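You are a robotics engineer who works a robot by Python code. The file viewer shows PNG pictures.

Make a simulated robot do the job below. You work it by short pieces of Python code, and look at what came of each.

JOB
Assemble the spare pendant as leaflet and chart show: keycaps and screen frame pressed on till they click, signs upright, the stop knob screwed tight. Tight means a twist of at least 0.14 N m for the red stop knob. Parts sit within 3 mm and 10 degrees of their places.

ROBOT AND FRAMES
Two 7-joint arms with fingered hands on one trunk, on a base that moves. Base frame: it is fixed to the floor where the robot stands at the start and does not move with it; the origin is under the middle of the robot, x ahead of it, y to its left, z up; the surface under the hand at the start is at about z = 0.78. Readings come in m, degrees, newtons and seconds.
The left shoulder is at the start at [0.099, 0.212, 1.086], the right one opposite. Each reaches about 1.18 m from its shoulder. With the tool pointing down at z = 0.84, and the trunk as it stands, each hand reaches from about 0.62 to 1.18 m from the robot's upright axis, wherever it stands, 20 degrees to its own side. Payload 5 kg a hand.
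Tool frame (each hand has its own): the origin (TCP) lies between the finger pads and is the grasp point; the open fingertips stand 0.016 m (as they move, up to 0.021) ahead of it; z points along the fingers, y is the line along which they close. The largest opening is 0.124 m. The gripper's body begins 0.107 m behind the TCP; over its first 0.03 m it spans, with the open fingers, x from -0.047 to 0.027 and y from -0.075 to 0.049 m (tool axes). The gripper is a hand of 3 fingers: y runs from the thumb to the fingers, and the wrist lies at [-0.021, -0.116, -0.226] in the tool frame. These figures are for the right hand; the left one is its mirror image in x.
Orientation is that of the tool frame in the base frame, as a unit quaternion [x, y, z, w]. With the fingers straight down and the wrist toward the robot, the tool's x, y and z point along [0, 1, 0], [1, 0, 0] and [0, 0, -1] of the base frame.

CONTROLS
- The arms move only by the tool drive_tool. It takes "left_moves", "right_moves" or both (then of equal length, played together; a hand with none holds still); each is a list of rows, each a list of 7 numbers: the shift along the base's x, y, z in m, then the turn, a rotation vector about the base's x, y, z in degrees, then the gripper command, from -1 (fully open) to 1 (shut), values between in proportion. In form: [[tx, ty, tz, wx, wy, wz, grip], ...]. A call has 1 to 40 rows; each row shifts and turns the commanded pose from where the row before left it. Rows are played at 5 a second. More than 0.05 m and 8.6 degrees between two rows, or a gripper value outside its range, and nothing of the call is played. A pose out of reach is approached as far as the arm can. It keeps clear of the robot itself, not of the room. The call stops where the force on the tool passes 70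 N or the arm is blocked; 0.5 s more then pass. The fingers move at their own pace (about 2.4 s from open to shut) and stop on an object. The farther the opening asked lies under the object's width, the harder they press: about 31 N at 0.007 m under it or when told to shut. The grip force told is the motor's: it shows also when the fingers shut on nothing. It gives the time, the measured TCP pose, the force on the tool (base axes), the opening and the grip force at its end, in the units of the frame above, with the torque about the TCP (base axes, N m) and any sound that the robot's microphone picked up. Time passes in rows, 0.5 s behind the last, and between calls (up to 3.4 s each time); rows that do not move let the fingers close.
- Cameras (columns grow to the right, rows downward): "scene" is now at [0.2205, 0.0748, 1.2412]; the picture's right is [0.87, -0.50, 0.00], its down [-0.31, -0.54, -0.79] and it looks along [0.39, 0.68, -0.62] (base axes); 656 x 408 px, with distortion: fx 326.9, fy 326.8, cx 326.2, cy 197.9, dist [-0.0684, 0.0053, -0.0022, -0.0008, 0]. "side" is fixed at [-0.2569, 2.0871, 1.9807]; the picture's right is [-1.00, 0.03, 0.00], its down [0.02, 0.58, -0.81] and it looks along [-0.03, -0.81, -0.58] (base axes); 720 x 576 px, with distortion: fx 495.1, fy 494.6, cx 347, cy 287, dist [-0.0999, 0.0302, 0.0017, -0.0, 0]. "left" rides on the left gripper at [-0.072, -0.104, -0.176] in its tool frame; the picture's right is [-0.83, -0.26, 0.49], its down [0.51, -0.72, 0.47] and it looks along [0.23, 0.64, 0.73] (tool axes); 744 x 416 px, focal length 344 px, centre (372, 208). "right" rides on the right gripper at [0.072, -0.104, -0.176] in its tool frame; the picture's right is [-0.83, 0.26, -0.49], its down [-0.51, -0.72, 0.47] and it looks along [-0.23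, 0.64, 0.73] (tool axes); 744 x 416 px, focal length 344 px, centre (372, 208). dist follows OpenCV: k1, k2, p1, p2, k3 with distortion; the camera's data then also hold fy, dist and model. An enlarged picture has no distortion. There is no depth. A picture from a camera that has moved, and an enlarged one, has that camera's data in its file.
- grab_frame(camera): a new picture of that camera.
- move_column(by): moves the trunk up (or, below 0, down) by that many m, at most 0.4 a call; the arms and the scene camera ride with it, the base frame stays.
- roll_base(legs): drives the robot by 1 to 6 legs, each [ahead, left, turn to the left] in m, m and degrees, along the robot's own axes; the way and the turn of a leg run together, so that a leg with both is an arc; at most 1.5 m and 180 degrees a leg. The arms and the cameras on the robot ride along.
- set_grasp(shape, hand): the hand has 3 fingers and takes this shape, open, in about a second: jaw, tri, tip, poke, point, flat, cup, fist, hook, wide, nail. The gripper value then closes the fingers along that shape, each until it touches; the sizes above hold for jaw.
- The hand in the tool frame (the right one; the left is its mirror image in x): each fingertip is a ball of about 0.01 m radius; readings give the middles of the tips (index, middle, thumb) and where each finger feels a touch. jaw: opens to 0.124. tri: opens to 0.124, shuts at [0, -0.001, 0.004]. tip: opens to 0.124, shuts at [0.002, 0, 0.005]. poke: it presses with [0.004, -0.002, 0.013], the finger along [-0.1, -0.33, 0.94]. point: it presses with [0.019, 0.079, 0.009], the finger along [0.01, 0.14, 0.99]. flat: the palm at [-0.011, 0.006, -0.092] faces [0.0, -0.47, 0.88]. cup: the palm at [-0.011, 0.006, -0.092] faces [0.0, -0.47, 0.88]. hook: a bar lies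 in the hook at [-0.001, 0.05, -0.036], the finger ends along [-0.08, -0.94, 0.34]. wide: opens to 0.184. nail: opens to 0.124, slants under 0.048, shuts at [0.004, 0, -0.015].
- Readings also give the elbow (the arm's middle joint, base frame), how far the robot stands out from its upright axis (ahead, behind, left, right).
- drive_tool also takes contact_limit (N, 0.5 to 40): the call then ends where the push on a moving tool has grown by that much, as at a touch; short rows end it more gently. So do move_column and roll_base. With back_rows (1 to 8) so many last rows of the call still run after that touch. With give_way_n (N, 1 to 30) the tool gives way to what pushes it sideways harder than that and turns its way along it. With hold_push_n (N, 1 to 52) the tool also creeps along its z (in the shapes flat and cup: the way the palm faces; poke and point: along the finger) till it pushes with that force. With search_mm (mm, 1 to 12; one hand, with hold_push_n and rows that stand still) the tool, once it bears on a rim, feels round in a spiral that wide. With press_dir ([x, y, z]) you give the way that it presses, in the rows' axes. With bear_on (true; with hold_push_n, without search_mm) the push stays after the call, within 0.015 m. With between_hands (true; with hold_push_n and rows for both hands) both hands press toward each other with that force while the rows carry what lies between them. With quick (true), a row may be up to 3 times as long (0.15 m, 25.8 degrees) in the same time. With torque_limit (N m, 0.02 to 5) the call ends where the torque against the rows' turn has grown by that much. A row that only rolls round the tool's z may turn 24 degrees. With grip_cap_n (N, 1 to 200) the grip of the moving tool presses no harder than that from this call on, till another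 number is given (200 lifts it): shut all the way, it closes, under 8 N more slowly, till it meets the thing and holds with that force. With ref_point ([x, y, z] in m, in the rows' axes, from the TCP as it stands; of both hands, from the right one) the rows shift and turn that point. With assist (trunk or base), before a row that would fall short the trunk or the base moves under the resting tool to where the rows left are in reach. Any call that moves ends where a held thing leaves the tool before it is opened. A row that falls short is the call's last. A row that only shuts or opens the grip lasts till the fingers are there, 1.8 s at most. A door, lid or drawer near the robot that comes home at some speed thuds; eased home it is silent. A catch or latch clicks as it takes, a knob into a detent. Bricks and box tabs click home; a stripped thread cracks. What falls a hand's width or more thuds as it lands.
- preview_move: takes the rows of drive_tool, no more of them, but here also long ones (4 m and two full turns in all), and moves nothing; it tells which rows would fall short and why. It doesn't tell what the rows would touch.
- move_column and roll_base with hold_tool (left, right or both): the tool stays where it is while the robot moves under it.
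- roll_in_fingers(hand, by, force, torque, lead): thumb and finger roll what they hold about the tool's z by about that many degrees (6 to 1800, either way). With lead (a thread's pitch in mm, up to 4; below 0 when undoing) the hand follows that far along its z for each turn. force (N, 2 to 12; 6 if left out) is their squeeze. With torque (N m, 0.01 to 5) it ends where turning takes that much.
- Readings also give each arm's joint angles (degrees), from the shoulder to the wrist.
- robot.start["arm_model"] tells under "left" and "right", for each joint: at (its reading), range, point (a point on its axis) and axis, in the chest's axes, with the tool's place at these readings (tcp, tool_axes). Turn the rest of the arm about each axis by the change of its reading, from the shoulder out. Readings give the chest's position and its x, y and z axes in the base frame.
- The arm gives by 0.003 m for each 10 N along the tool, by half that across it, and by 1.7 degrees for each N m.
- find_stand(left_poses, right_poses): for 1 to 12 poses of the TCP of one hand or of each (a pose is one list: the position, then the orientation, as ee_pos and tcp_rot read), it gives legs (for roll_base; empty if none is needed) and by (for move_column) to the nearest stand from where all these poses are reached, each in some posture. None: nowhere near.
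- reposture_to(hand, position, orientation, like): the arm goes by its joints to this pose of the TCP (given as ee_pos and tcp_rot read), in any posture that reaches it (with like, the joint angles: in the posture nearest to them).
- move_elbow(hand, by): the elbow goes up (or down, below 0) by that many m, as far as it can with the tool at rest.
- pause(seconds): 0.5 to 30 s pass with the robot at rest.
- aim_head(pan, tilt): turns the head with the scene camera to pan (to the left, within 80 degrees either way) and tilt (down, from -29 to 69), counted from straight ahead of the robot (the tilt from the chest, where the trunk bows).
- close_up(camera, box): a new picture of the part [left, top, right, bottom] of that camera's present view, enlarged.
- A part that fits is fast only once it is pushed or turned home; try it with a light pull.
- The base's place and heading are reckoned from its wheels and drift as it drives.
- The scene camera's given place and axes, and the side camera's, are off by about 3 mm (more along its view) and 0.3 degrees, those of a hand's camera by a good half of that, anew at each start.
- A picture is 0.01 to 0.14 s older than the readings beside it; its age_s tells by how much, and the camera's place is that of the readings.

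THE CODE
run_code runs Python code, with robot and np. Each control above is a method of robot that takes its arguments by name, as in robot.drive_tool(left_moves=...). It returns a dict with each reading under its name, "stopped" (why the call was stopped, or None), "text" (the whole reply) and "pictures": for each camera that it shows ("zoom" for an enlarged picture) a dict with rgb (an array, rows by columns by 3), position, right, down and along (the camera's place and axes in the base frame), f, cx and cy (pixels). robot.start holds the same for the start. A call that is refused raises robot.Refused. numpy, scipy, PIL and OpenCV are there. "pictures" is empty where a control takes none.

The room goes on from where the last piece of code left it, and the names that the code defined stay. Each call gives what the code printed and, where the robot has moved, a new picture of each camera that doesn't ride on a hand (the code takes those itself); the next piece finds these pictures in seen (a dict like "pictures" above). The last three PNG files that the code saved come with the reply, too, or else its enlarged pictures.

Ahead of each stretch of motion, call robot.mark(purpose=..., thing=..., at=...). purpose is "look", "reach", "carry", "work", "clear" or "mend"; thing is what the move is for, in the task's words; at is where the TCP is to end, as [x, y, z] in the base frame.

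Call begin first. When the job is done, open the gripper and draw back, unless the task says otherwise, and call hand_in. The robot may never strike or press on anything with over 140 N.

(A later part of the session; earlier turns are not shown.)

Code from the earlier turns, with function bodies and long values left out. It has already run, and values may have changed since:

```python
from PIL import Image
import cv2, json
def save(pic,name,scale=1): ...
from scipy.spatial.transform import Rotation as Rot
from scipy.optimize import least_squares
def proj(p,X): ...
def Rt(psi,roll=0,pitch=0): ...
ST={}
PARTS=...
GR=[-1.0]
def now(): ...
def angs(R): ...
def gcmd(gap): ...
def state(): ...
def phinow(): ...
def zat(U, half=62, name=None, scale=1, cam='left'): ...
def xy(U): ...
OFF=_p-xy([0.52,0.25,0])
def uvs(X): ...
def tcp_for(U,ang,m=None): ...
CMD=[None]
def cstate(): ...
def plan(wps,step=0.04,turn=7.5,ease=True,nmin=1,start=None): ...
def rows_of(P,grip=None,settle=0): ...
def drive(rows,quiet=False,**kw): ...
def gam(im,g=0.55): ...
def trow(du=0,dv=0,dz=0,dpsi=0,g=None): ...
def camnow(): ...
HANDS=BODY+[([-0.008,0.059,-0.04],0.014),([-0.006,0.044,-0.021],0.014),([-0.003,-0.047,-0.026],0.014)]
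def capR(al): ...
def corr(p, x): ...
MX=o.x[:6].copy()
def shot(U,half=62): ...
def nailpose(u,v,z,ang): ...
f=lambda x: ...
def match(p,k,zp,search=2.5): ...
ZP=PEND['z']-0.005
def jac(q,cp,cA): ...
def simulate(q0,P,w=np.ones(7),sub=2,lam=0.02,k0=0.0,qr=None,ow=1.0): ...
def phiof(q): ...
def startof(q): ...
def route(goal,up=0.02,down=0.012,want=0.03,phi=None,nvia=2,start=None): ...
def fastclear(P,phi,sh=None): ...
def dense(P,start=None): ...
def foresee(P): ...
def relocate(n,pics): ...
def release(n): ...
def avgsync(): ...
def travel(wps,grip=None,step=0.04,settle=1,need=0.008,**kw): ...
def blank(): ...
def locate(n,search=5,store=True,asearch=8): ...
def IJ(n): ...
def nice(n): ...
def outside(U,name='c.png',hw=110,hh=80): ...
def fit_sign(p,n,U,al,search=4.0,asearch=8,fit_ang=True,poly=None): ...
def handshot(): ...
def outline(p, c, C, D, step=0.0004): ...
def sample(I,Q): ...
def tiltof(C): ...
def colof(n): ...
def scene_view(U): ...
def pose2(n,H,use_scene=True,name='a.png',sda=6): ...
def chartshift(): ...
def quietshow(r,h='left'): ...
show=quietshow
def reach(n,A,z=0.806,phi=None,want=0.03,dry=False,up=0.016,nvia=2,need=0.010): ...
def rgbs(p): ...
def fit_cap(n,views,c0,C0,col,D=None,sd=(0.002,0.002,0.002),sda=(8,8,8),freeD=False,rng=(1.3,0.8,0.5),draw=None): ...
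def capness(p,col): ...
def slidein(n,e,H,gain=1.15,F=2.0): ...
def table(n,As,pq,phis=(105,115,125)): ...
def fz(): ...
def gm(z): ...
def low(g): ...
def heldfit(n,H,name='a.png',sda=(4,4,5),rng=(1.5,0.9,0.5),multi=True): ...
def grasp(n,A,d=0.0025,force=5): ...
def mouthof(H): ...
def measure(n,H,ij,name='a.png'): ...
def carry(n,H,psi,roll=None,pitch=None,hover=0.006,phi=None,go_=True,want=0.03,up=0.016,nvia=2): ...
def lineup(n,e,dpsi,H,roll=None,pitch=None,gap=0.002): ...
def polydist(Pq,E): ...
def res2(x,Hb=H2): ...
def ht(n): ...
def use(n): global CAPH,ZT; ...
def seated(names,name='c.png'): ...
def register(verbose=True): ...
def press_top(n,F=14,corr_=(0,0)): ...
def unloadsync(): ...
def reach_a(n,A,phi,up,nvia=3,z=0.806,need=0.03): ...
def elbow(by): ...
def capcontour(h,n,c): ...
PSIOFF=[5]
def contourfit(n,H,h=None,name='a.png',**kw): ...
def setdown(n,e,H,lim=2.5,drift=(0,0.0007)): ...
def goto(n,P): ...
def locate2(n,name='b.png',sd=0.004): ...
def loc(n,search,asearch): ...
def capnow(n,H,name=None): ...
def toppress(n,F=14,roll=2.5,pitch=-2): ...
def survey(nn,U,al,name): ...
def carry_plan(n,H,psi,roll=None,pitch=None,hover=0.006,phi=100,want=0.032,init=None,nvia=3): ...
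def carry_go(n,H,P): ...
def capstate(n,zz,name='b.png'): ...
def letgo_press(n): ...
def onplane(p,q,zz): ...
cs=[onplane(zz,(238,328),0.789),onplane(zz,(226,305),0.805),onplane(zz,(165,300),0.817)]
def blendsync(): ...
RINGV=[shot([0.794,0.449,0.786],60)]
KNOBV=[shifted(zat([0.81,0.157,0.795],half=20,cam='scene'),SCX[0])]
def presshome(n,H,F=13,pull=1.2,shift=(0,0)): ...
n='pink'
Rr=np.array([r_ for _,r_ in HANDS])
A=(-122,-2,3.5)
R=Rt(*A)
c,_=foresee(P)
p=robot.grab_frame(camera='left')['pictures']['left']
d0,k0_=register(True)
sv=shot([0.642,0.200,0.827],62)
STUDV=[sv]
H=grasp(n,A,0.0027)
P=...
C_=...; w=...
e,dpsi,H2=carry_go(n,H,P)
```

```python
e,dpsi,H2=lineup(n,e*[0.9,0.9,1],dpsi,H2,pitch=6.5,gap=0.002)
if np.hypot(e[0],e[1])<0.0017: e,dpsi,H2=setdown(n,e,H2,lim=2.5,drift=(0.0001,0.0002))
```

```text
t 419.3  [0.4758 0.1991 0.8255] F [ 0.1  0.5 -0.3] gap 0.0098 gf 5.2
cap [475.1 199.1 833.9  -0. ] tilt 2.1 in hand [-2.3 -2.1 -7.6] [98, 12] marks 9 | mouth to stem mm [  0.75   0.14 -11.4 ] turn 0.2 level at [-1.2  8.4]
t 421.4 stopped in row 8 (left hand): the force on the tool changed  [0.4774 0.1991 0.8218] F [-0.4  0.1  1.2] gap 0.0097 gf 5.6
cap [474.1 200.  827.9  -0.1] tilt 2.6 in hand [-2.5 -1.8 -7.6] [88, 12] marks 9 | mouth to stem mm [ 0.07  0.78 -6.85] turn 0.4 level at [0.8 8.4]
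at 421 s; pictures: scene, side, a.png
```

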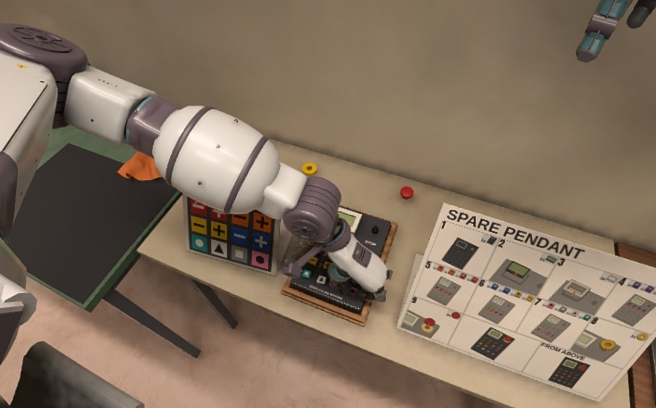

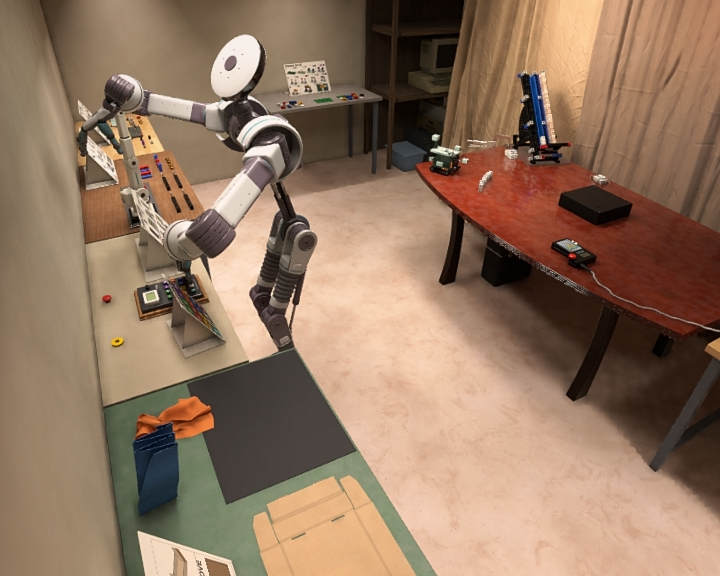

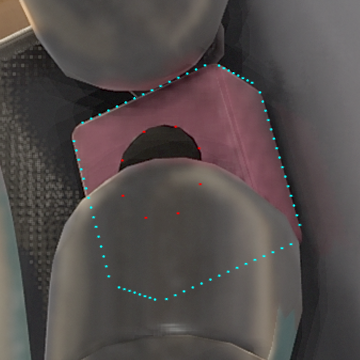

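```python
ok=presshome(n,H2,shift=(0,0.0003)); print(ok)
if ok is True: release(nice(n)); capstate(n,ht(n)-0.0045,'c.png')
Image.fromarray(np.hstack([gam(RINGV[1]['rgb'],0.8),gam(KNOBV[0]['rgb'],0.8)])).save('a.png')
zk=zat([0.81,0.157,0.793],half=12,cam='side'); zr=zat([0.794,0.449,0.785],half=14,cam='side'); Image.fromarray(np.hstack([gam(zr['rgb'],0.8),gam(zk['rgb'],0.8)])).save('b.png')
```

```text
t 422.8  [0.4778 0.1986 0.8187] F [-0.   0.1 11.2] gap 0.0113 gf 7.9 heard: snap
  centre of push (tool x,y mm) [ 0.1 -2. ] touch [[0.0006, 0.0073, -0.0067], None, [0.0006, -0.0106, -0.0067]] [-0.04, 0.09, 11.2]
t 423.6  [0.4778 0.199  0.8191] F [-1.9 -1.4  5.8] gap 0.0109 gf 5.1
  f 11.2 -> 5.8 after 3.4 mm; next 2.7 mm
t 424.3  [0.4759 0.1983 0.8186] F [-0.4 -1.1  2.4] gap 0.0101 gf 4.8
  pull [0.11, -1.16, 2.45]
True
  cap normal deg [1.1 1.9] [114, 16] mouth depth if on axis -4.01 left over [-0.55 -0.51]
at 425 s; pictures: scene, side, c.png, a.png, b.png
```

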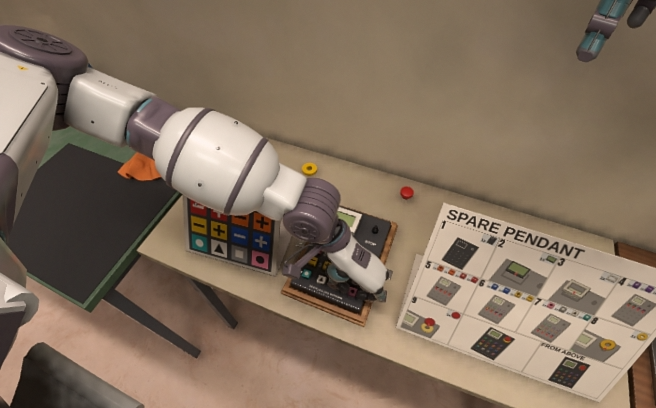

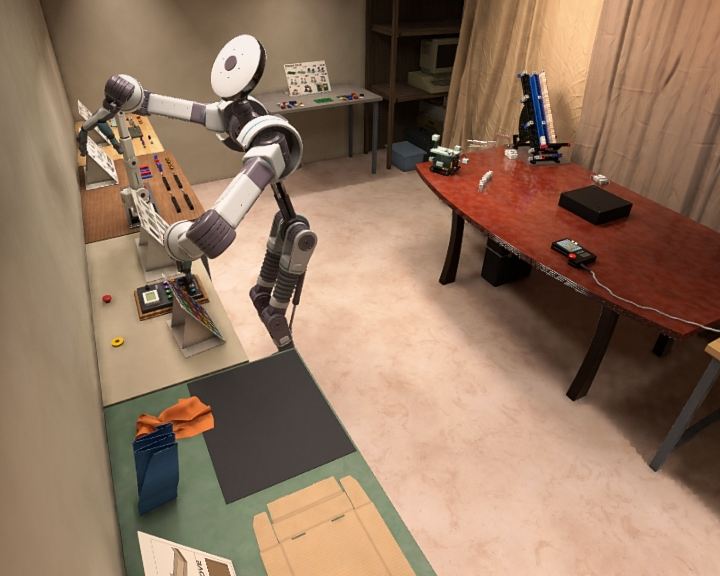

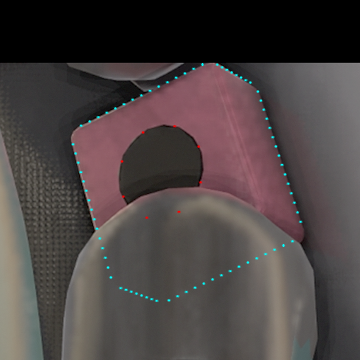

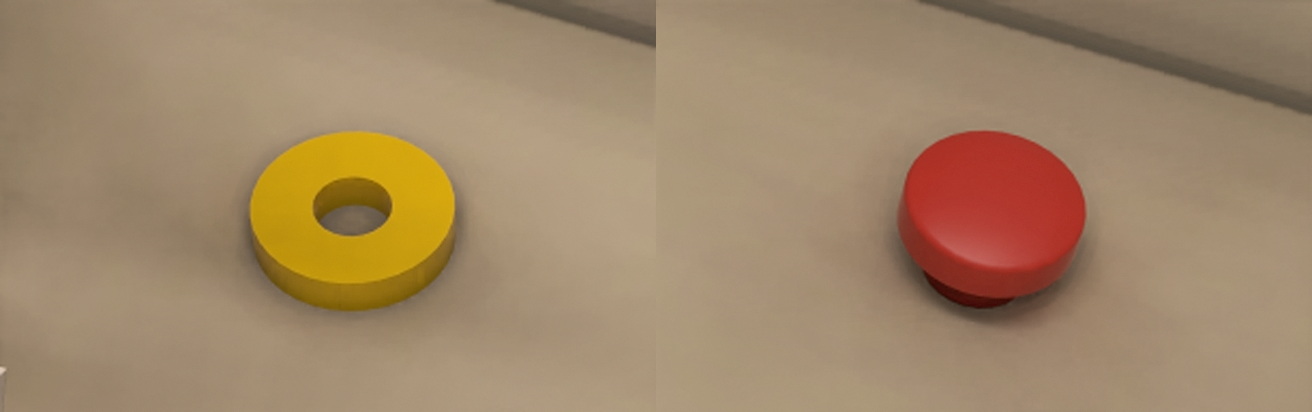

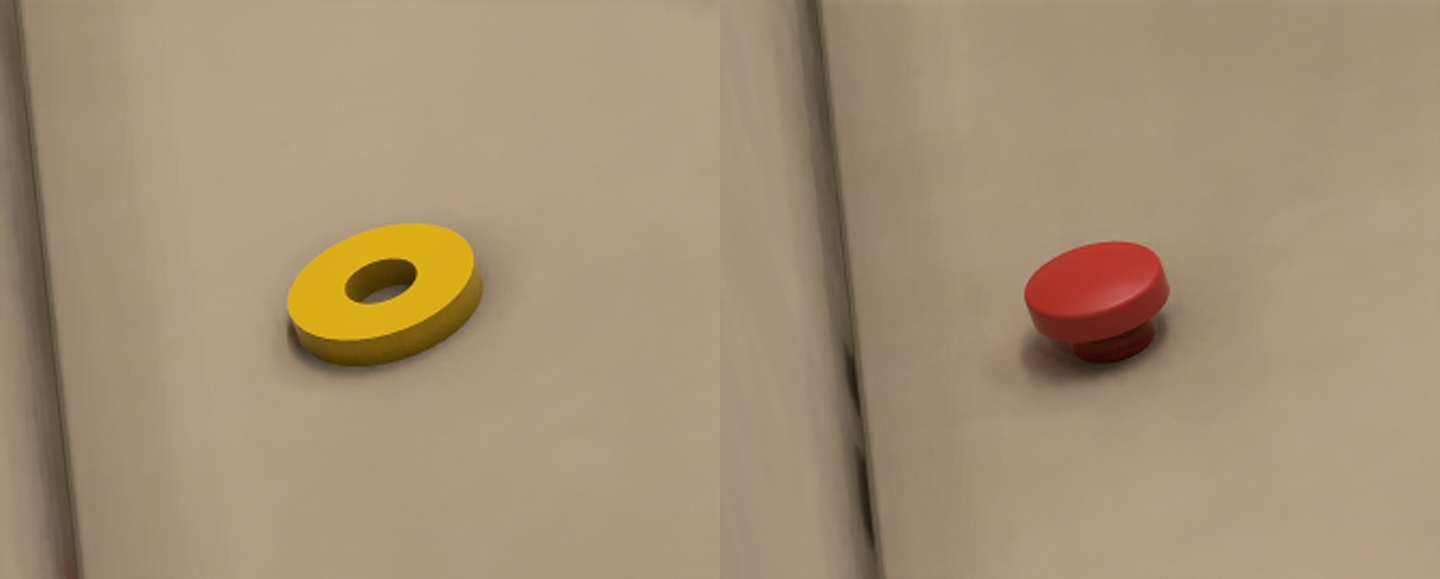

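```python
def circpts(U,r,a0=0,a1=360,k=72):
    a=np.radians(np.linspace(a0,a1,k,endpoint=False)); return np.c_[U[0]+r*np.cos(a),U[1]+r*np.sin(a),np.full(k,U[2])]
def backp(p,Q,zz):
    ry=p['along']+np.outer((Q[:,0]-p['cx'])/p['f'],p['right'])+np.outer((Q[:,1]-p['cy'])/p['f'],p['down']); return uvs(p['position']+ry*((zz-p['position'][2])/ry[:,2])[:,None])
def fitcirc(X):
    A_=np.c_[2*X[:,:2],np.ones(len(X))]; s=np.linalg.lstsq(A_,(X[:,:2]**2).sum(1),rcond=None)[0]
    o=least_squares(lambda x:(np.hypot(X[:,0]-x[0],X[:,1]-x[1])-x[2])/0.0002,[s[0],s[1],np.sqrt(s[2]+s[0]**2+s[1]**2)],loss='cauchy',x_scale=1e-3); return o.x
def ringtop(p):
    im=cv2.GaussianBlur(p['rgb'].astype(np.float32),(0,0),1); Y=im[...,0]+im[...,1]-2*im[...,2]; V=im[...,0]; top=np.percentile(V[Y>150],70); M=((Y>150)&(V>top*0.9)).astype(np.uint8)
    cs_,hi=cv2.findContours(cv2.morphologyEx(M,cv2.MORPH_OPEN,np.ones((3,3))),cv2.RETR_LIST,cv2.CHAIN_APPROX_NONE); cs_=sorted(cs_,key=len,reverse=True)[:2]; Hh,W=M.shape
    out=[]
    for c_ in cs_:
        Q=c_[:,0].astype(float)+0.5; out.append(Q[(Q[:,0]>3)&(Q[:,0]<W-3)&(Q[:,1]>3)&(Q[:,1]<Hh-3)])
    return out
for zt in(0.7875,0.7895):
    for p in RINGV:
        print(zt,[np.round(fitcirc(backp(p,Q,zt))*1000,1).tolist() for Q in ringtop(p)])
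def pts(p,Q,zz): return np.round(fitcirc(backp(p,np.array(Q,float),zz))*1000,1)
print('ring foot',[ (zz,pts(RINGV[1],[(256,255),(285,293),(320,307),(355,310),(400,302),(430,285),(453,245)],zz)) for zz in(0.779,0.7805)])
sv=STUDV[0]
for zz in(0.835,0.837,0.839): print('stud top',zz,pts(sv,[(376,100),(340,110),(315,135),(308,160),(320,190),(350,207),(378,212),(415,203),(438,182),(443,157),(430,124),(405,105)],zz))
for zz in(0.823,0.825,0.827): print('boss top',zz,pts(sv,[(258,205),(268,175),(298,137),(262,240),(285,278),(340,305),(385,308),(440,295),(480,262),(503,215),(490,175),(460,147)],zz))
print('boss foot',pts(sv,[(272,283),(300,322),(340,343),(385,350),(435,342),(475,316),(498,280)],ZP),sv['d'],uvs(sv['position']))
```

```text
0.7875 [[793.7, 445.3, 22.0], [793.6, 445.3, 8.7]]
0.7875 [[794.7, 446.2, 21.7], [794.3, 446.2, 8.9]]
0.7895 [[793.0, 445.1, 21.8], [792.9, 445.2, 8.6]]
0.7895 [[793.1, 445.4, 21.6], [792.7, 445.4, 8.9]]
ring foot [(0.779, array([793.9, 446. ,  21.7])), (0.7805, array([792.7, 445.4,  21.7]))]
stud top 0.835 [641.3 200.7   4.1]
stud top 0.837 [641.9 201.    4. ]
stud top 0.839 [642.6 201.4   4. ]
boss top 0.823 [641.3 200.3   7.6]
boss top 0.825 [641.9 200.6   7.5]
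boss top 0.827 [642.5 201.    7.4]
boss foot [642.  200.8   7.9] [0.0006 0.0002 0.0008] [0.6904 0.2265 0.9879]
at 425 s; pictures: none, as the robot has not moved
```

```python
RING=np.array([0.793,0.4453,0.7893]); STUD=np.array([0.6414,0.2005,0.837])
HN=list(HANDS)
HT_=HN[:6]+[([0.021,0.048,-0.038],0.015),([0.016,0.008,-0.04],0.014),([0,-0.048,-0.1],0.022),([0,-0.062,-0.06],0.018)]+HN[10:12]+[([-0.009,0.062,-0.04],0.014),([-0.008,0.052,-0.012],0.013),([-0.006,0.038,0.008],0.011),([0,-0.058,-0.02],0.014),([0,-0.038,0.006],0.011)]
HANDS[:]=HT_
kn=KNOBV[0]
for zz in(0.802,0.804,0.806): print('knob top',zz,pts(kn,[(986-656,131),(945-656,140),(912-656,168),(903-656,200),(1030-656,139),(1068-656,170),(1085-656,210),(1072-656,248),(1015-656,270),(955-656,258),(915-656,228)],zz))
print('knob foot',pts(kn,[(924-656,277),(935-656,294),(960-656,305),(985-656,307),(1005-656,303),(1015-656,298)],0.7805))
for nm,U in(('ring',(0.793,0.4453,0.795)),('knob',(0.808,0.156,0.806))):
    for ps in(-65,-72,-78,-85): print(nm,ps,[[int(1000*fastclear(np.array([[*U,ps,r_,0]]),ph)[0]) for ph in(95,105,115)] for r_ in(0,3,6)])
for ps in(-90,-60,-45,-20,0): print('stud',ps,[int(1000*fastclear(np.array([[0.6414,0.2005,0.832,ps,0,0]]),ph)[0]) for ph in(85,95,105)])
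```

```text
knob top 0.802 [805.6 158.7  17.6]
knob top 0.804 [803.9 158.7  17.5]
knob top 0.806 [802.2 158.7  17.5]
knob foot [805.9 159.1  11. ]
ring -65 [[24, 24, 24], [20, 26, 26], [16, 28, 28]]
ring -72 [[29, 29, 29], [26, 31, 31], [21, 33, 33]]
ring -78 [[32, 30, 28], [32, 35, 35], [26, 37, 37]]
ring -85 [[17, 16, 14], [30, 28, 26], [33, 40, 38]]
knob -65 [[9, 9, 9], [11, 11, 11], [13, 13, 13]]
knob -72 [[14, 14, 14], [16, 16, 16], [18, 18, 18]]
knob -78 [[7, 9, 11], [17, 19, 20], [22, 22, 22]]
knob -85 [[-5, -3, 0], [5, 7, 9], [15, 17, 20]]
stud -90 [15, 31, 46]
stud -60 [20, 32, 43]
stud -45 [30, 39, 50]
stud -20 [46, 52, 82]
stud 0 [41, 41, 41]
at 425 s; pictures: none, as the robot has not moved
```

```python
KNOB=np.array([0.8055,0.159,0.8025])
HANDS[:]=HN
goal=[0.790,0.440,0.845,-76,0,0]
wps=route(goal,up=0.016,down=0,phi=100,want=0.033,init=[(0.56,0.24,0.875,-78,0,3),(0.68,0.31,0.885,-72,0,2),(0.76,0.39,0.87,-74,0,0)]); print(np.round(wps,3)[1:].tolist())
P=plan(wps,0.04); c,_=foresee(P); assert c>0.025
robot.mark(purpose='reach',thing='yellow ring',at=[float(x) for x in xy([0.793,0.4453,0.797])])
r=drive(rows_of(P,[GR[0]]*2+[gcmd(0.046)]*(len(P)-2),0))
r=robot.set_grasp(shape='tip',hand='left'); show(r); GR[0]=-1; HANDS[:]=HT_; print(r['left_fingertips'],r['left_finger_gap'])
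seated(['teal','tri','grey','pink'])
p=robot.grab_frame(camera='left')['pictures']['left']; Image.fromarray(gam(p['rgb'],0.7)).save('a.png')
```

```text
[[0.558, 0.243, 0.876, -80.143, -0.115, 3.0], [0.674, 0.316, 0.875, -75.716, -0.06, 2.0], [0.753, 0.392, 0.862, -75.523, -0.056, 0.0], [0.79, 0.44, 0.845, -76.0, 0.0, 0.0]]
rows 13 phi now 104 sim [104 106 107 107 105 104 104] clear mm [39 48 60 56 43 44 55 50 54 66 65 44 37] min 37 q end [  90   53 -102   77  126  -47  -74]
t 428.7  [0.7892 0.4389 0.8449] F [0.3 0.3 0.8] gap 0.0453 gf 0.0
   angs [-75.8   0.   -0.3] err [-0.8 -1.1 -0.1] q [89, 53, -101, 76, 125, -47, -73] phi 104 [0.086, 0.357, 0.033]
t 429.6  [0.79   0.4383 0.8437] F [ 0.5  0.4 -1.2] gap 0.1099 gf 0.1
[[-0.0018, 0.0687, 0.0038], [0.0117, -0.0037, -0.0568], [-0.0018, -0.0715, 0.0031]] 0.1099
  seated teal [-0.13 -0.13] deg 0.2 score 0.91
  seated tri [-0.45 -0.16] deg 2.5 score 0.99
  seated grey [-0.07 -0.2 ] deg 1.6 score 0.79
  seated pink [-0.12 -0.24] deg 0.2 score 0.99
at 430 s; pictures: scene, side, c.png, a.png
```

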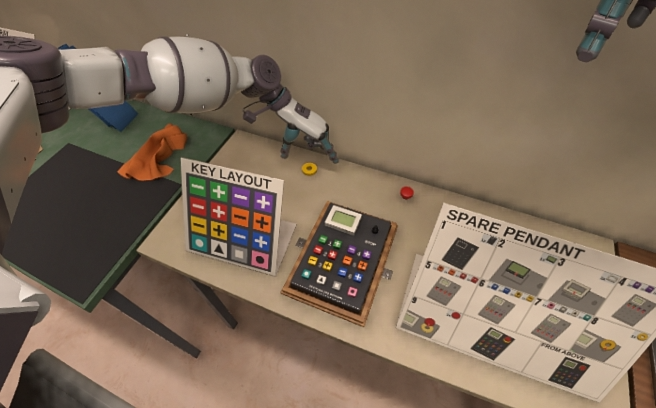

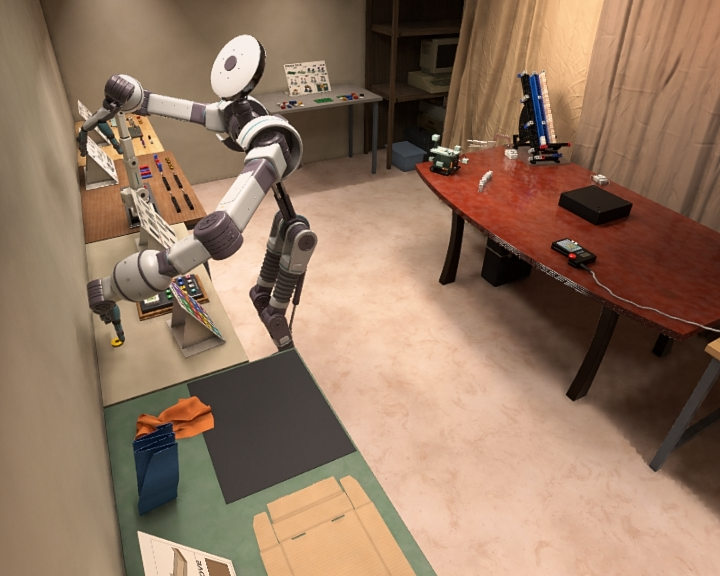

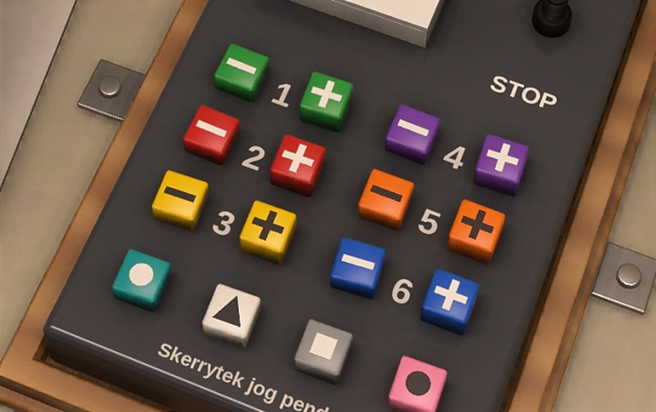

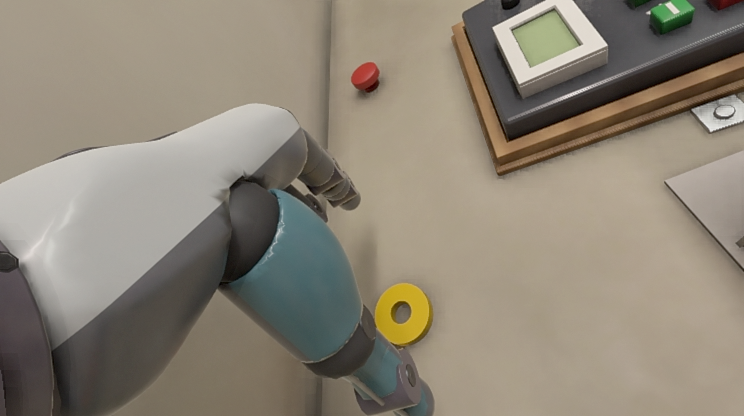

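```python
pr=shot(RING,40); Qs=ringtop(pr); print([np.round(fitcirc(backp(pr,Q,RING[2]))*1000,1).tolist() for Q in Qs]); save(pr,'b.png')
x=fitcirc(backp(pr,Qs[0],RING[2])); RING[:2]=(RING[:2]+x[:2])/2
blendsync(); PIN=np.array([-0.003,-0.001,0.006])
goal=np.array(tcp_for([RING[0],RING[1],0.7805+0.021],(-76,0,0),PIN)); print(np.round(goal,4)); s=cstate()
P=np.array([s+(goal-s)*[a,a,b,1,1,1] for a,b in((0.3,0.15),(0.6,0.35),(0.85,0.55),(1,0.75),(1,0.9),(1,1))]); print(np.round(fastclear(P,phinow()-3)*1000))
r=drive(rows_of(P,gcmd(0.057),1)); print(r['left_fingertips'])
h=shot(RING,55); Image.fromarray(gam(h['rgb'],0.7)).save('a.png')
```

```text
[[790.8, 447.3, 19.9], [792.6, 447.0, 8.6]]
[  0.7951   0.4461   0.8075 -76.       0.       0.    ]
[34. 32. 31. 30. 30. 30.]
t 431.6  [0.7959 0.446  0.8088] F [-0.6  0.3  0.2] gap 0.057 gf 0.1
   angs [-75.9   0.3  -0.1] err [ 0.8 -0.1  1.3] q [85, 51, -99, 72, 126, -46, -77] phi 104 [0.063, 0.378, 0.025]
[[-0.0004, 0.0369, 0.0053], [0.0117, -0.0037, -0.0568], [-0.0002, -0.0382, 0.0044]]
at 432 s; pictures: scene, side, b.png, a.png
```

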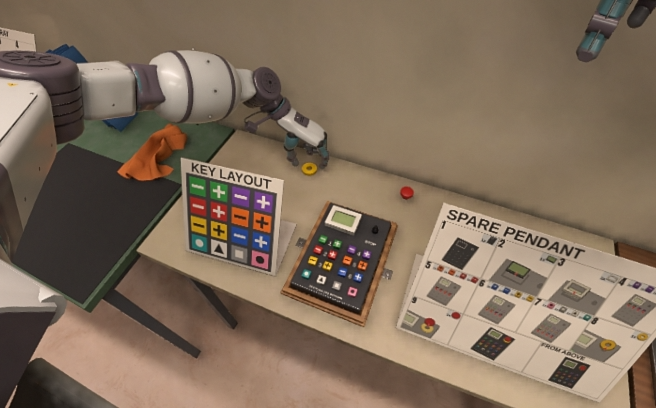

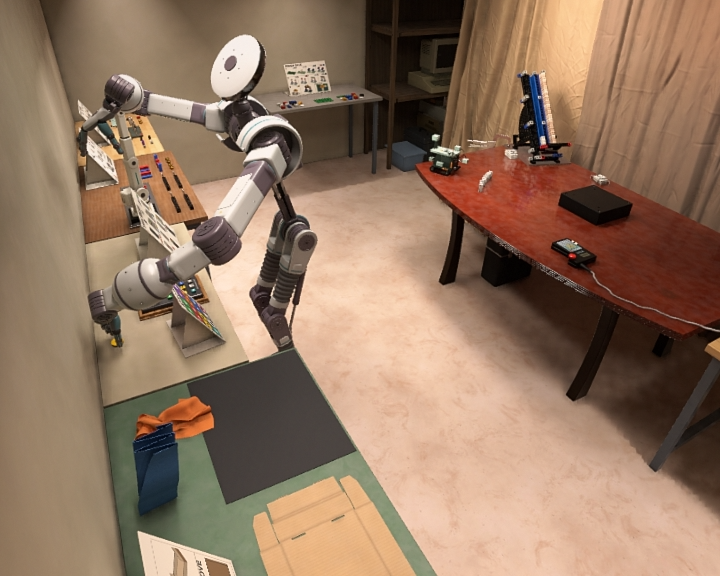

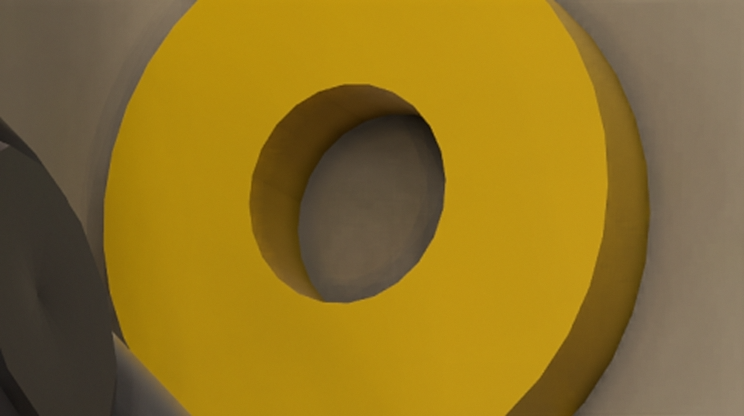

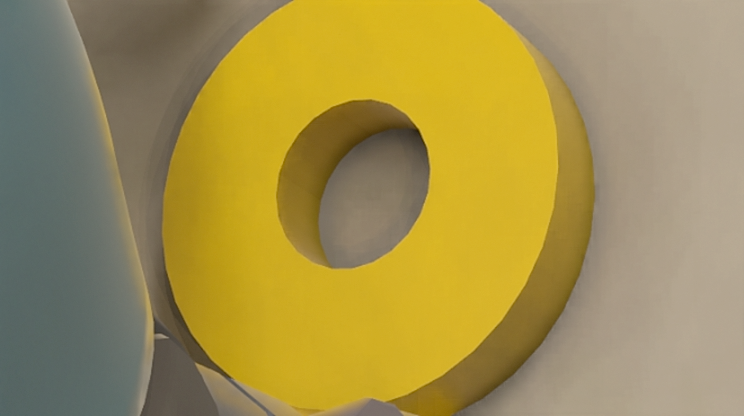

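```python
def ringhole(p,zz):
    Qs=ringtop(p); f=[fitcirc(backp(p,Q,zz)) for Q in Qs]; return min(f,key=lambda x:abs(x[2]-0.0087))
x=ringhole(h,RING[2]); t,R=h['raw']; c=R.T@(xy([x[0],x[1],RING[2]])-t); print(np.round(x*1000,1),'in tool',np.round(c*1000,1))
e=uvs(R@np.array([c[0]+0.0008,c[1]+0.0012,0])+OFF); print(np.round(e*1000,1))
r=drive([trow(e[0],e[1],-0.005),trow(dz=-0.004)]+[trow(dz=-0.0015)]*8,contact_limit=3,quiet=True); print(r['left_touch'],r['left_fingertips'],np.round(state(),4))
h=shot(RING,70); x=ringhole(h,RING[2]); t,R=h['raw']; c=R.T@(xy([x[0],x[1],RING[2]])-t); print(np.round(x*1000,1),'in tool',np.round(c*1000,1)); Image.fromarray(gam(h['rgb'],0.7)).save('a.png')
```

```text
[793.6 446.9   8.7] in tool [-2.8 -0.8 19.3]
[-1.8 -0.8 -0. ]
t 433.6 stopped in row 7 (left hand): the force on the tool changed  [0.7945 0.4459 0.7963] F [-0.2  0.1  0.2] gap 0.0568 gf 0.1
[[-0.0035, 0.0416, 0.0161], None, None] [[-0.0004, 0.0377, 0.0056], [0.0117, -0.0037, -0.0568], [-0.0002, -0.0382, 0.0044]] [  0.7945   0.4459   0.7963 -75.8876   0.3252  -0.1114]
[792.9 446.7  21.6] in tool [-1.2 -0.5  6.8]
at 434 s; pictures: scene, side, a.png
```

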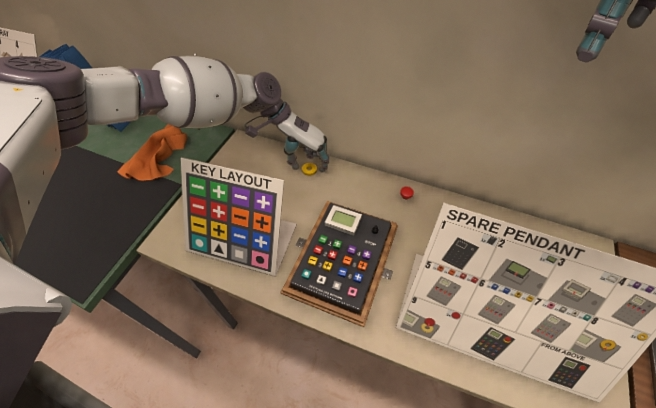

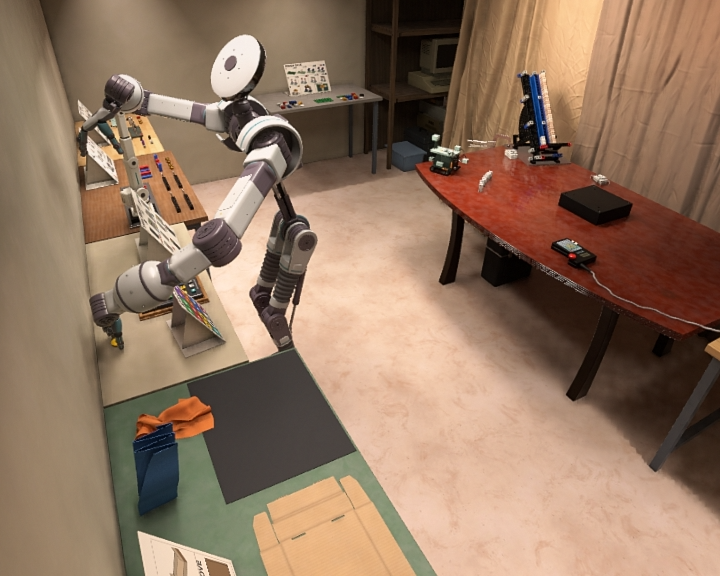

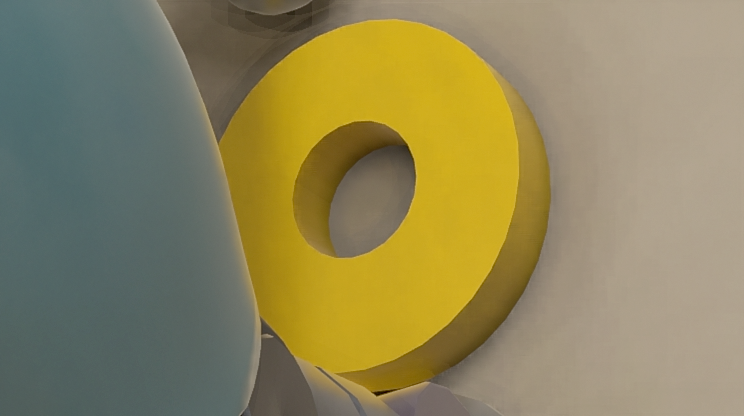

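```python
R=now()[1]; rv=R[:,0]*(-1.0); g=gcmd(0.038)
r=drive([[0,0,-0.0007,*map(float,rv),g],trow(g=g),trow(g=g)],grip_cap_n=7,quiet=True); print(r['left_touch'],r['left_fingertips'])
def ringfit(H0=None,name='a.png',zfix=None,tilt=3):
    # ring in the hand: centre of its top face and its normal, tool frame
    t,R=camnow(); h=corr(zat(uvs(t+R@H0[0]),75),MX); t,R=h['raw']; c0,n0=H0
    im=cv2.GaussianBlur(h['rgb'].astype(np.float32),(0,0),0.8); V=im[...,0]+im[...,1]; x=np.zeros(5); ang=np.linspace(0,2*np.pi,120,endpoint=False)
    def geo(x):
        Rr=Rot.from_rotvec([x[3],x[4],0]).as_matrix(); nn=Rr@n0; a=np.cross(nn,[0,1.,0]); a/=np.linalg.norm(a); b=np.cross(nn,a); c=c0+x[:3]; cir=np.outer(np.cos(ang),a)+np.outer(np.sin(ang),b)
        return [proj(h,t+(c+cir*rr+nn*dz)@R.T) for rr,dz in((0.0217,0),(0.0087,0),(0.0217,-0.0087),(0.0087,-0.0087))],c,nn
    Y=im[...,0]+im[...,1]-2*im[...,2]; sat=Y/(V+20)
    for rg in(22,10,5,3):
        G,c,nn=geo(x); M=[]; ts=np.linspace(-rg,rg,41)
        for k,Q in enumerate(G):
            N=Q-Q.mean(0); T_=np.roll(Q,-1,0)-np.roll(Q,1,0); Nn=np.c_[T_[:,1],-T_[:,0]]; Nn/=np.linalg.norm(Nn,axis=1,keepdims=True); Nn*=np.sign((Nn*N).sum(1))[:,None]
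            Qs=Q[:,None]+Nn[:,None]*ts[None,:,None]; I=V if k<2 else sat*200; sg=1 if k in(0,2) else -1
            g_=sg*(sample(I,Qs-Nn[:,None]*1.2)-sample(I,Qs+Nn[:,None]*1.2)); j=g_.argmax(1); E=Q+Nn*ts[j][:,None]; ok=(g_.max(1)>18)&(j>0)&(j<40)&(E[:,0]>4)&(E[:,0]<740)&(E[:,1]>4)&(E[:,1]<412)&(sample(sat,E-sg*Nn*6)>0.45)
            if k==2: ok&=polydist(G[0],Q)>5
            if k==3: ok&=polydist(G[1],Q)<-5
            M.append((ok,E,Nn))
        f=lambda x:np.r_[np.concatenate([(((E-Q)*Nn).sum(1)/0.7)[ok] for (ok,E,Nn),Q in zip(M,geo(x)[0])]),x[:3]/[0.005,0.005,zfix or 0.002],x[3:]/np.radians(tilt)]
        x=least_squares(f,x,x_scale=[1e-3]*3+[0.05]*2,loss='cauchy').x
    G,c,nn=geo(x); out=gam(h['rgb'],0.7)
    for (ok,E,Nn),Q in zip(M,G):
        for a_ in Q[ok]: cv2.circle(out,(int(a_[0]*16-8),int(a_[1]*16-8)),14,(0,0,255),-1,cv2.LINE_AA,4)
    Image.fromarray(out).save(name); print('ring in hand',np.round(c*1000,1),'normal',np.round(np.degrees(nn[:2]),1),[int(m[0].sum()) for m in M],'world tilt',np.round(np.degrees(uvs(R@nn+OFF)[:2]),1))
    return (c,nn),h
t,R=camnow(); HR,h=ringfit((np.array([-0.0012,-0.0005,0.0062]),R.T@[0,0,1.]),zfix=0.0004)
```

```text
t 434.7  [0.7941 0.4478 0.7966] F [-0.   1.4  3.9] gap 0.0419 gf 6.5
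[None, None, [-0.0052, -0.0389, 0.0164]] [[-0.0012, 0.0284, 0.0047], [0.0117, -0.0037, -0.0568], [0.0001, -0.0338, 0.0039]]
ring in hand [-0.4 -3.3  7.2] normal [0.4 0.8] [69, 108, 34, 43] world tilt [ 0.5 -0.1]
at 435 s; pictures: scene, side, a.png
```

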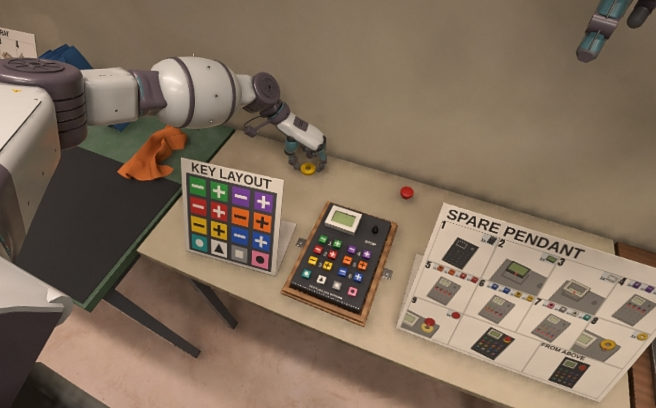

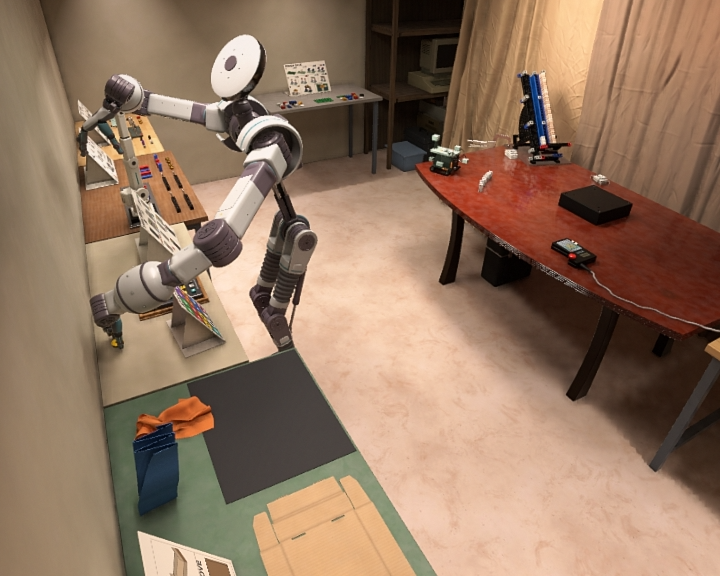

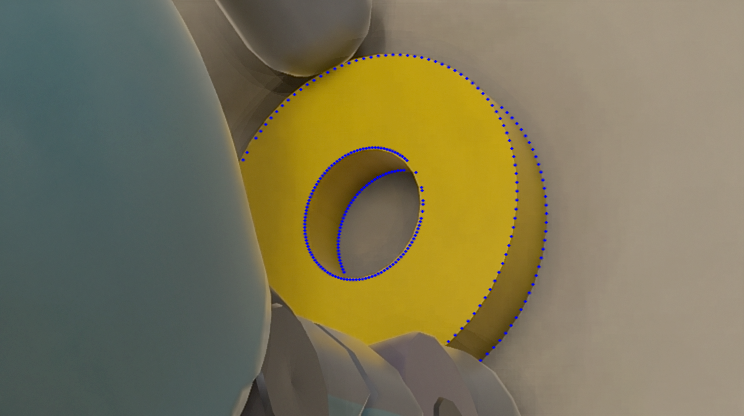

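```python
g=gcmd(0.030)
r=drive([trow(dz=0.0011,g=g),trow(g=g),trow(g=g)],grip_cap_n=7,quiet=True); print(r['left_touch'],r['left_fingertips'],r['left_mean force'])
HR,h=ringfit(HR,zfix=0.0004)
```

```text
t 435.4  [0.7941 0.4476 0.7963] F [-0.5  1.   3.5] gap 0.0399 gf 4.7
[[-0.0009, 0.0191, 0.0076], None, [-0.001, -0.0297, 0.0111]] [[-0.0014, 0.0259, 0.0047], [0.0125, -0.0037, -0.0663], [0.0, -0.0318, 0.0029]] [-0.89, 0.74, 3.49]
ring in hand [-0.5 -3.9  7.1] normal [-0.1  1.6] [55, 100, 32, 44] world tilt [ 0.1 -0.9]
at 435 s; pictures: scene, side, a.png
```

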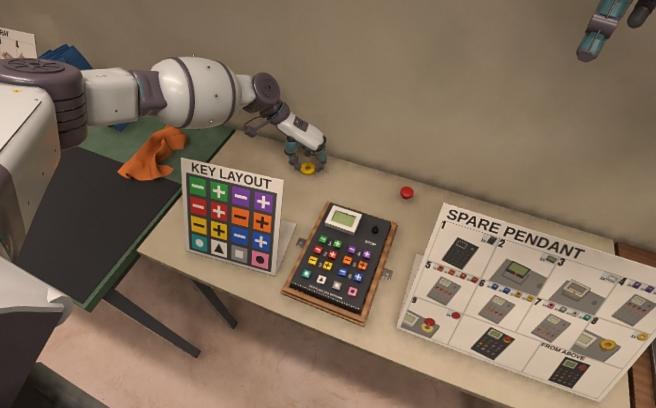

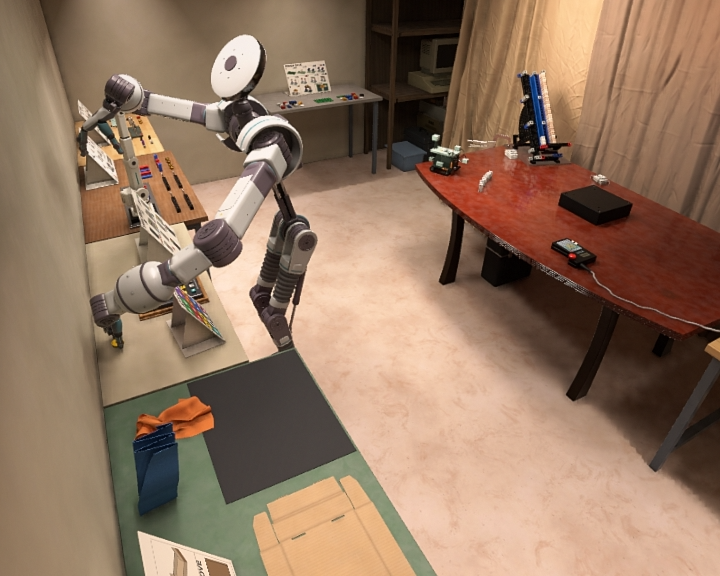

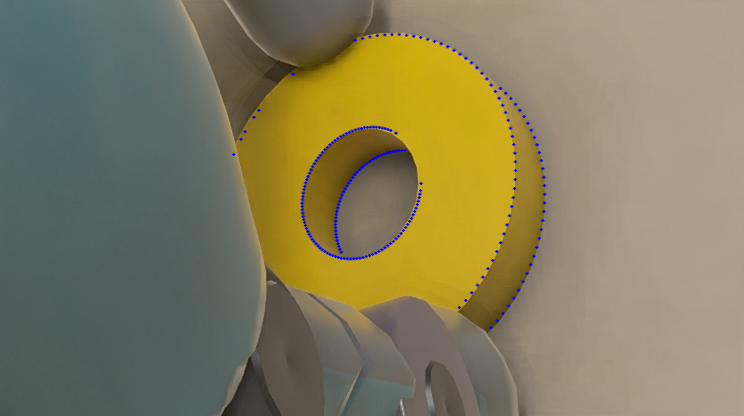

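```python
robot.mark(purpose='carry',thing='yellow ring',at=[float(x) for x in xy([STUD[0],STUD[1],0.833])])
r=drive([trow(dz=0.003),trow(dz=0.006),trow()],quiet=True); print(r['left_touch'],r['left_fingertips'],r['left_contact_force'])
HR2,h=ringfit(HR,zfix=0.002); print(np.round(state(),4))
```

```text
t 436.6 stopped in row 3 (left hand): the held thing left the tool;  [0.7944 0.4469 0.8041] F [ 0.5 -0.  -0.1] gap 0.0296 gf 6.9
Traceback (most recent call last):
  File "code219", line 2, in <module>
    r=drive([trow(dz=0.003),trow(dz=0.006),trow()],quiet=True); print(r['left_touch'],r['left_fingertips'],r['left_contact_force'])
                                                                      ~^^^^^^^^^^^^^^
KeyError: 'left_touch'
at 437 s; pictures: scene, side
```

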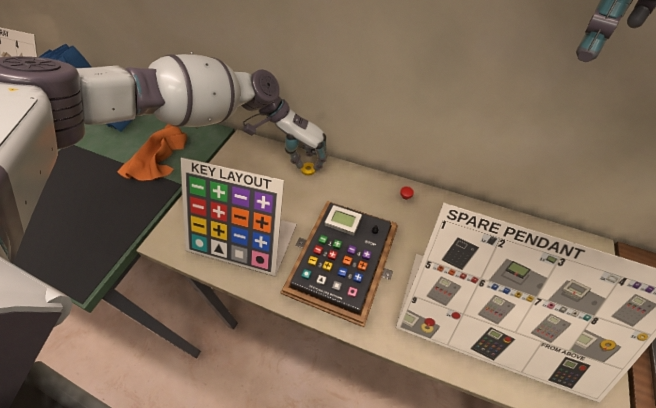

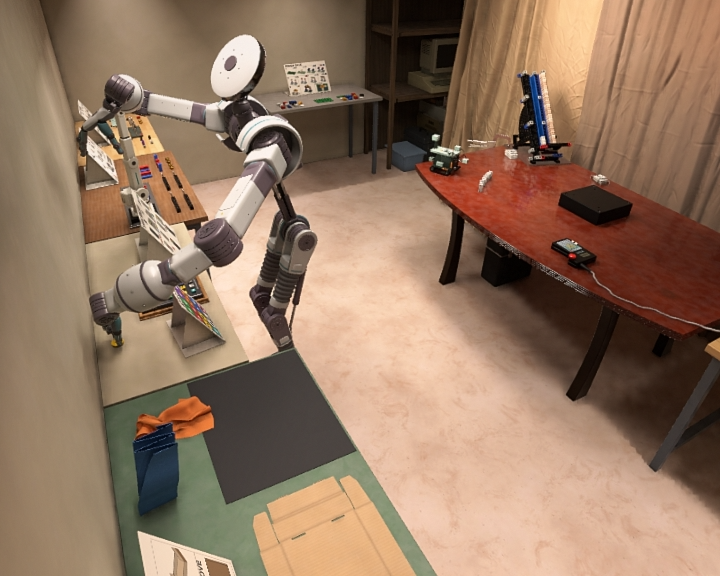

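```python
ST['left_touch']=None
h=shot(RING,75); Image.fromarray(gam(h['rgb'],0.7)).save('a.png'); print([np.round(fitcirc(backp(h,Q,RING[2]))*1000,1).tolist() for Q in ringtop(h)])
t,R=camnow(); HR2,h=ringfit((R.T@(xy([0.7925,0.449,RING[2]])-t),R.T@[0,0,1.]),zfix=0.0002,name='b.png'); print(np.round(uvs(t+R@HR2[0]),4),ST['left_fingertips'],np.round(state(),4))
```

```text
[[784.8, 446.9, 14.4], [799.7, 444.3, 0.3]]
ring in hand [-0.5 -3.5 14.1] normal [0.5 1.3] [62, 91, 33, 40] world tilt [ 0.4 -0.3]
[0.792  0.4492 0.7893] [[-0.0016, 0.0218, 0.0053], [0.0128, -0.004, -0.0578], [0.0001, -0.0251, 0.0033]] [  0.7944   0.4469   0.8041 -75.8865   0.1737  -0.9074]
at 437 s; pictures: a.png, b.png
```

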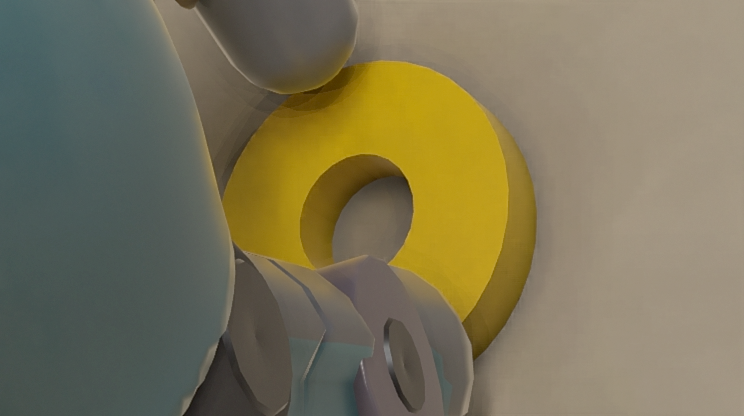

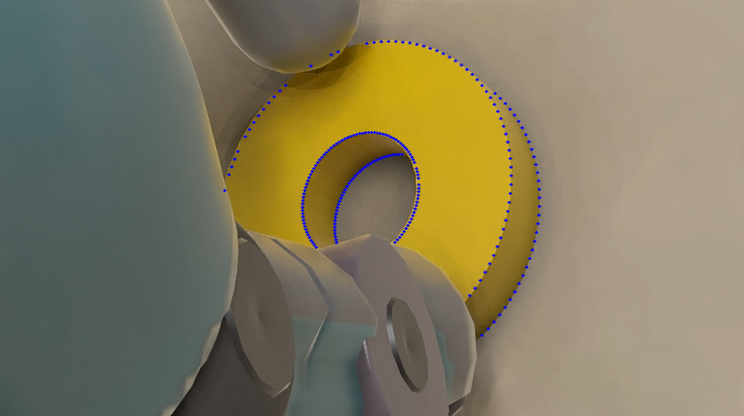

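```python
RING[:2]=uvs(t+R@HR2[0])[:2]
robot.mark(purpose='mend',thing='yellow ring',at=[float(x) for x in xy([RING[0],RING[1],0.782])])
r=robot.set_grasp(shape='nail',hand='left'); show(r); GR[0]=-1; HANDS[:]=HN; CMD[0]=None
g=gcmd(0.045)
r=drive([trow(g=g)],grip_cap_n=5,quiet=True); print(r['left_fingertips'],r['left_finger_gap'],r.get('left_touch'))
h=shot(RING,80); Image.fromarray(gam(h['rgb'],0.7)).save('a.png')
z=zat([0.793,0.449,0.81],half=22,cam='scene'); Image.fromarray(gam(z['rgb'],0.7)).save('b.png')
```

```text
t 437.5  [0.7943 0.447  0.8041] F [0.5 0.2 0.2] gap 0.1114 gf 0.2
t 439.8  [0.7943 0.447  0.8039] F [-0.1  0.2  0.1] gap 0.0457 gf 0.0
[[-0.0024, 0.0323, -0.0143], [0.013, -0.0044, -0.056], [-0.0037, -0.0337, -0.016]] 0.0457 None
at 440 s; pictures: scene, side, a.png, b.png
```

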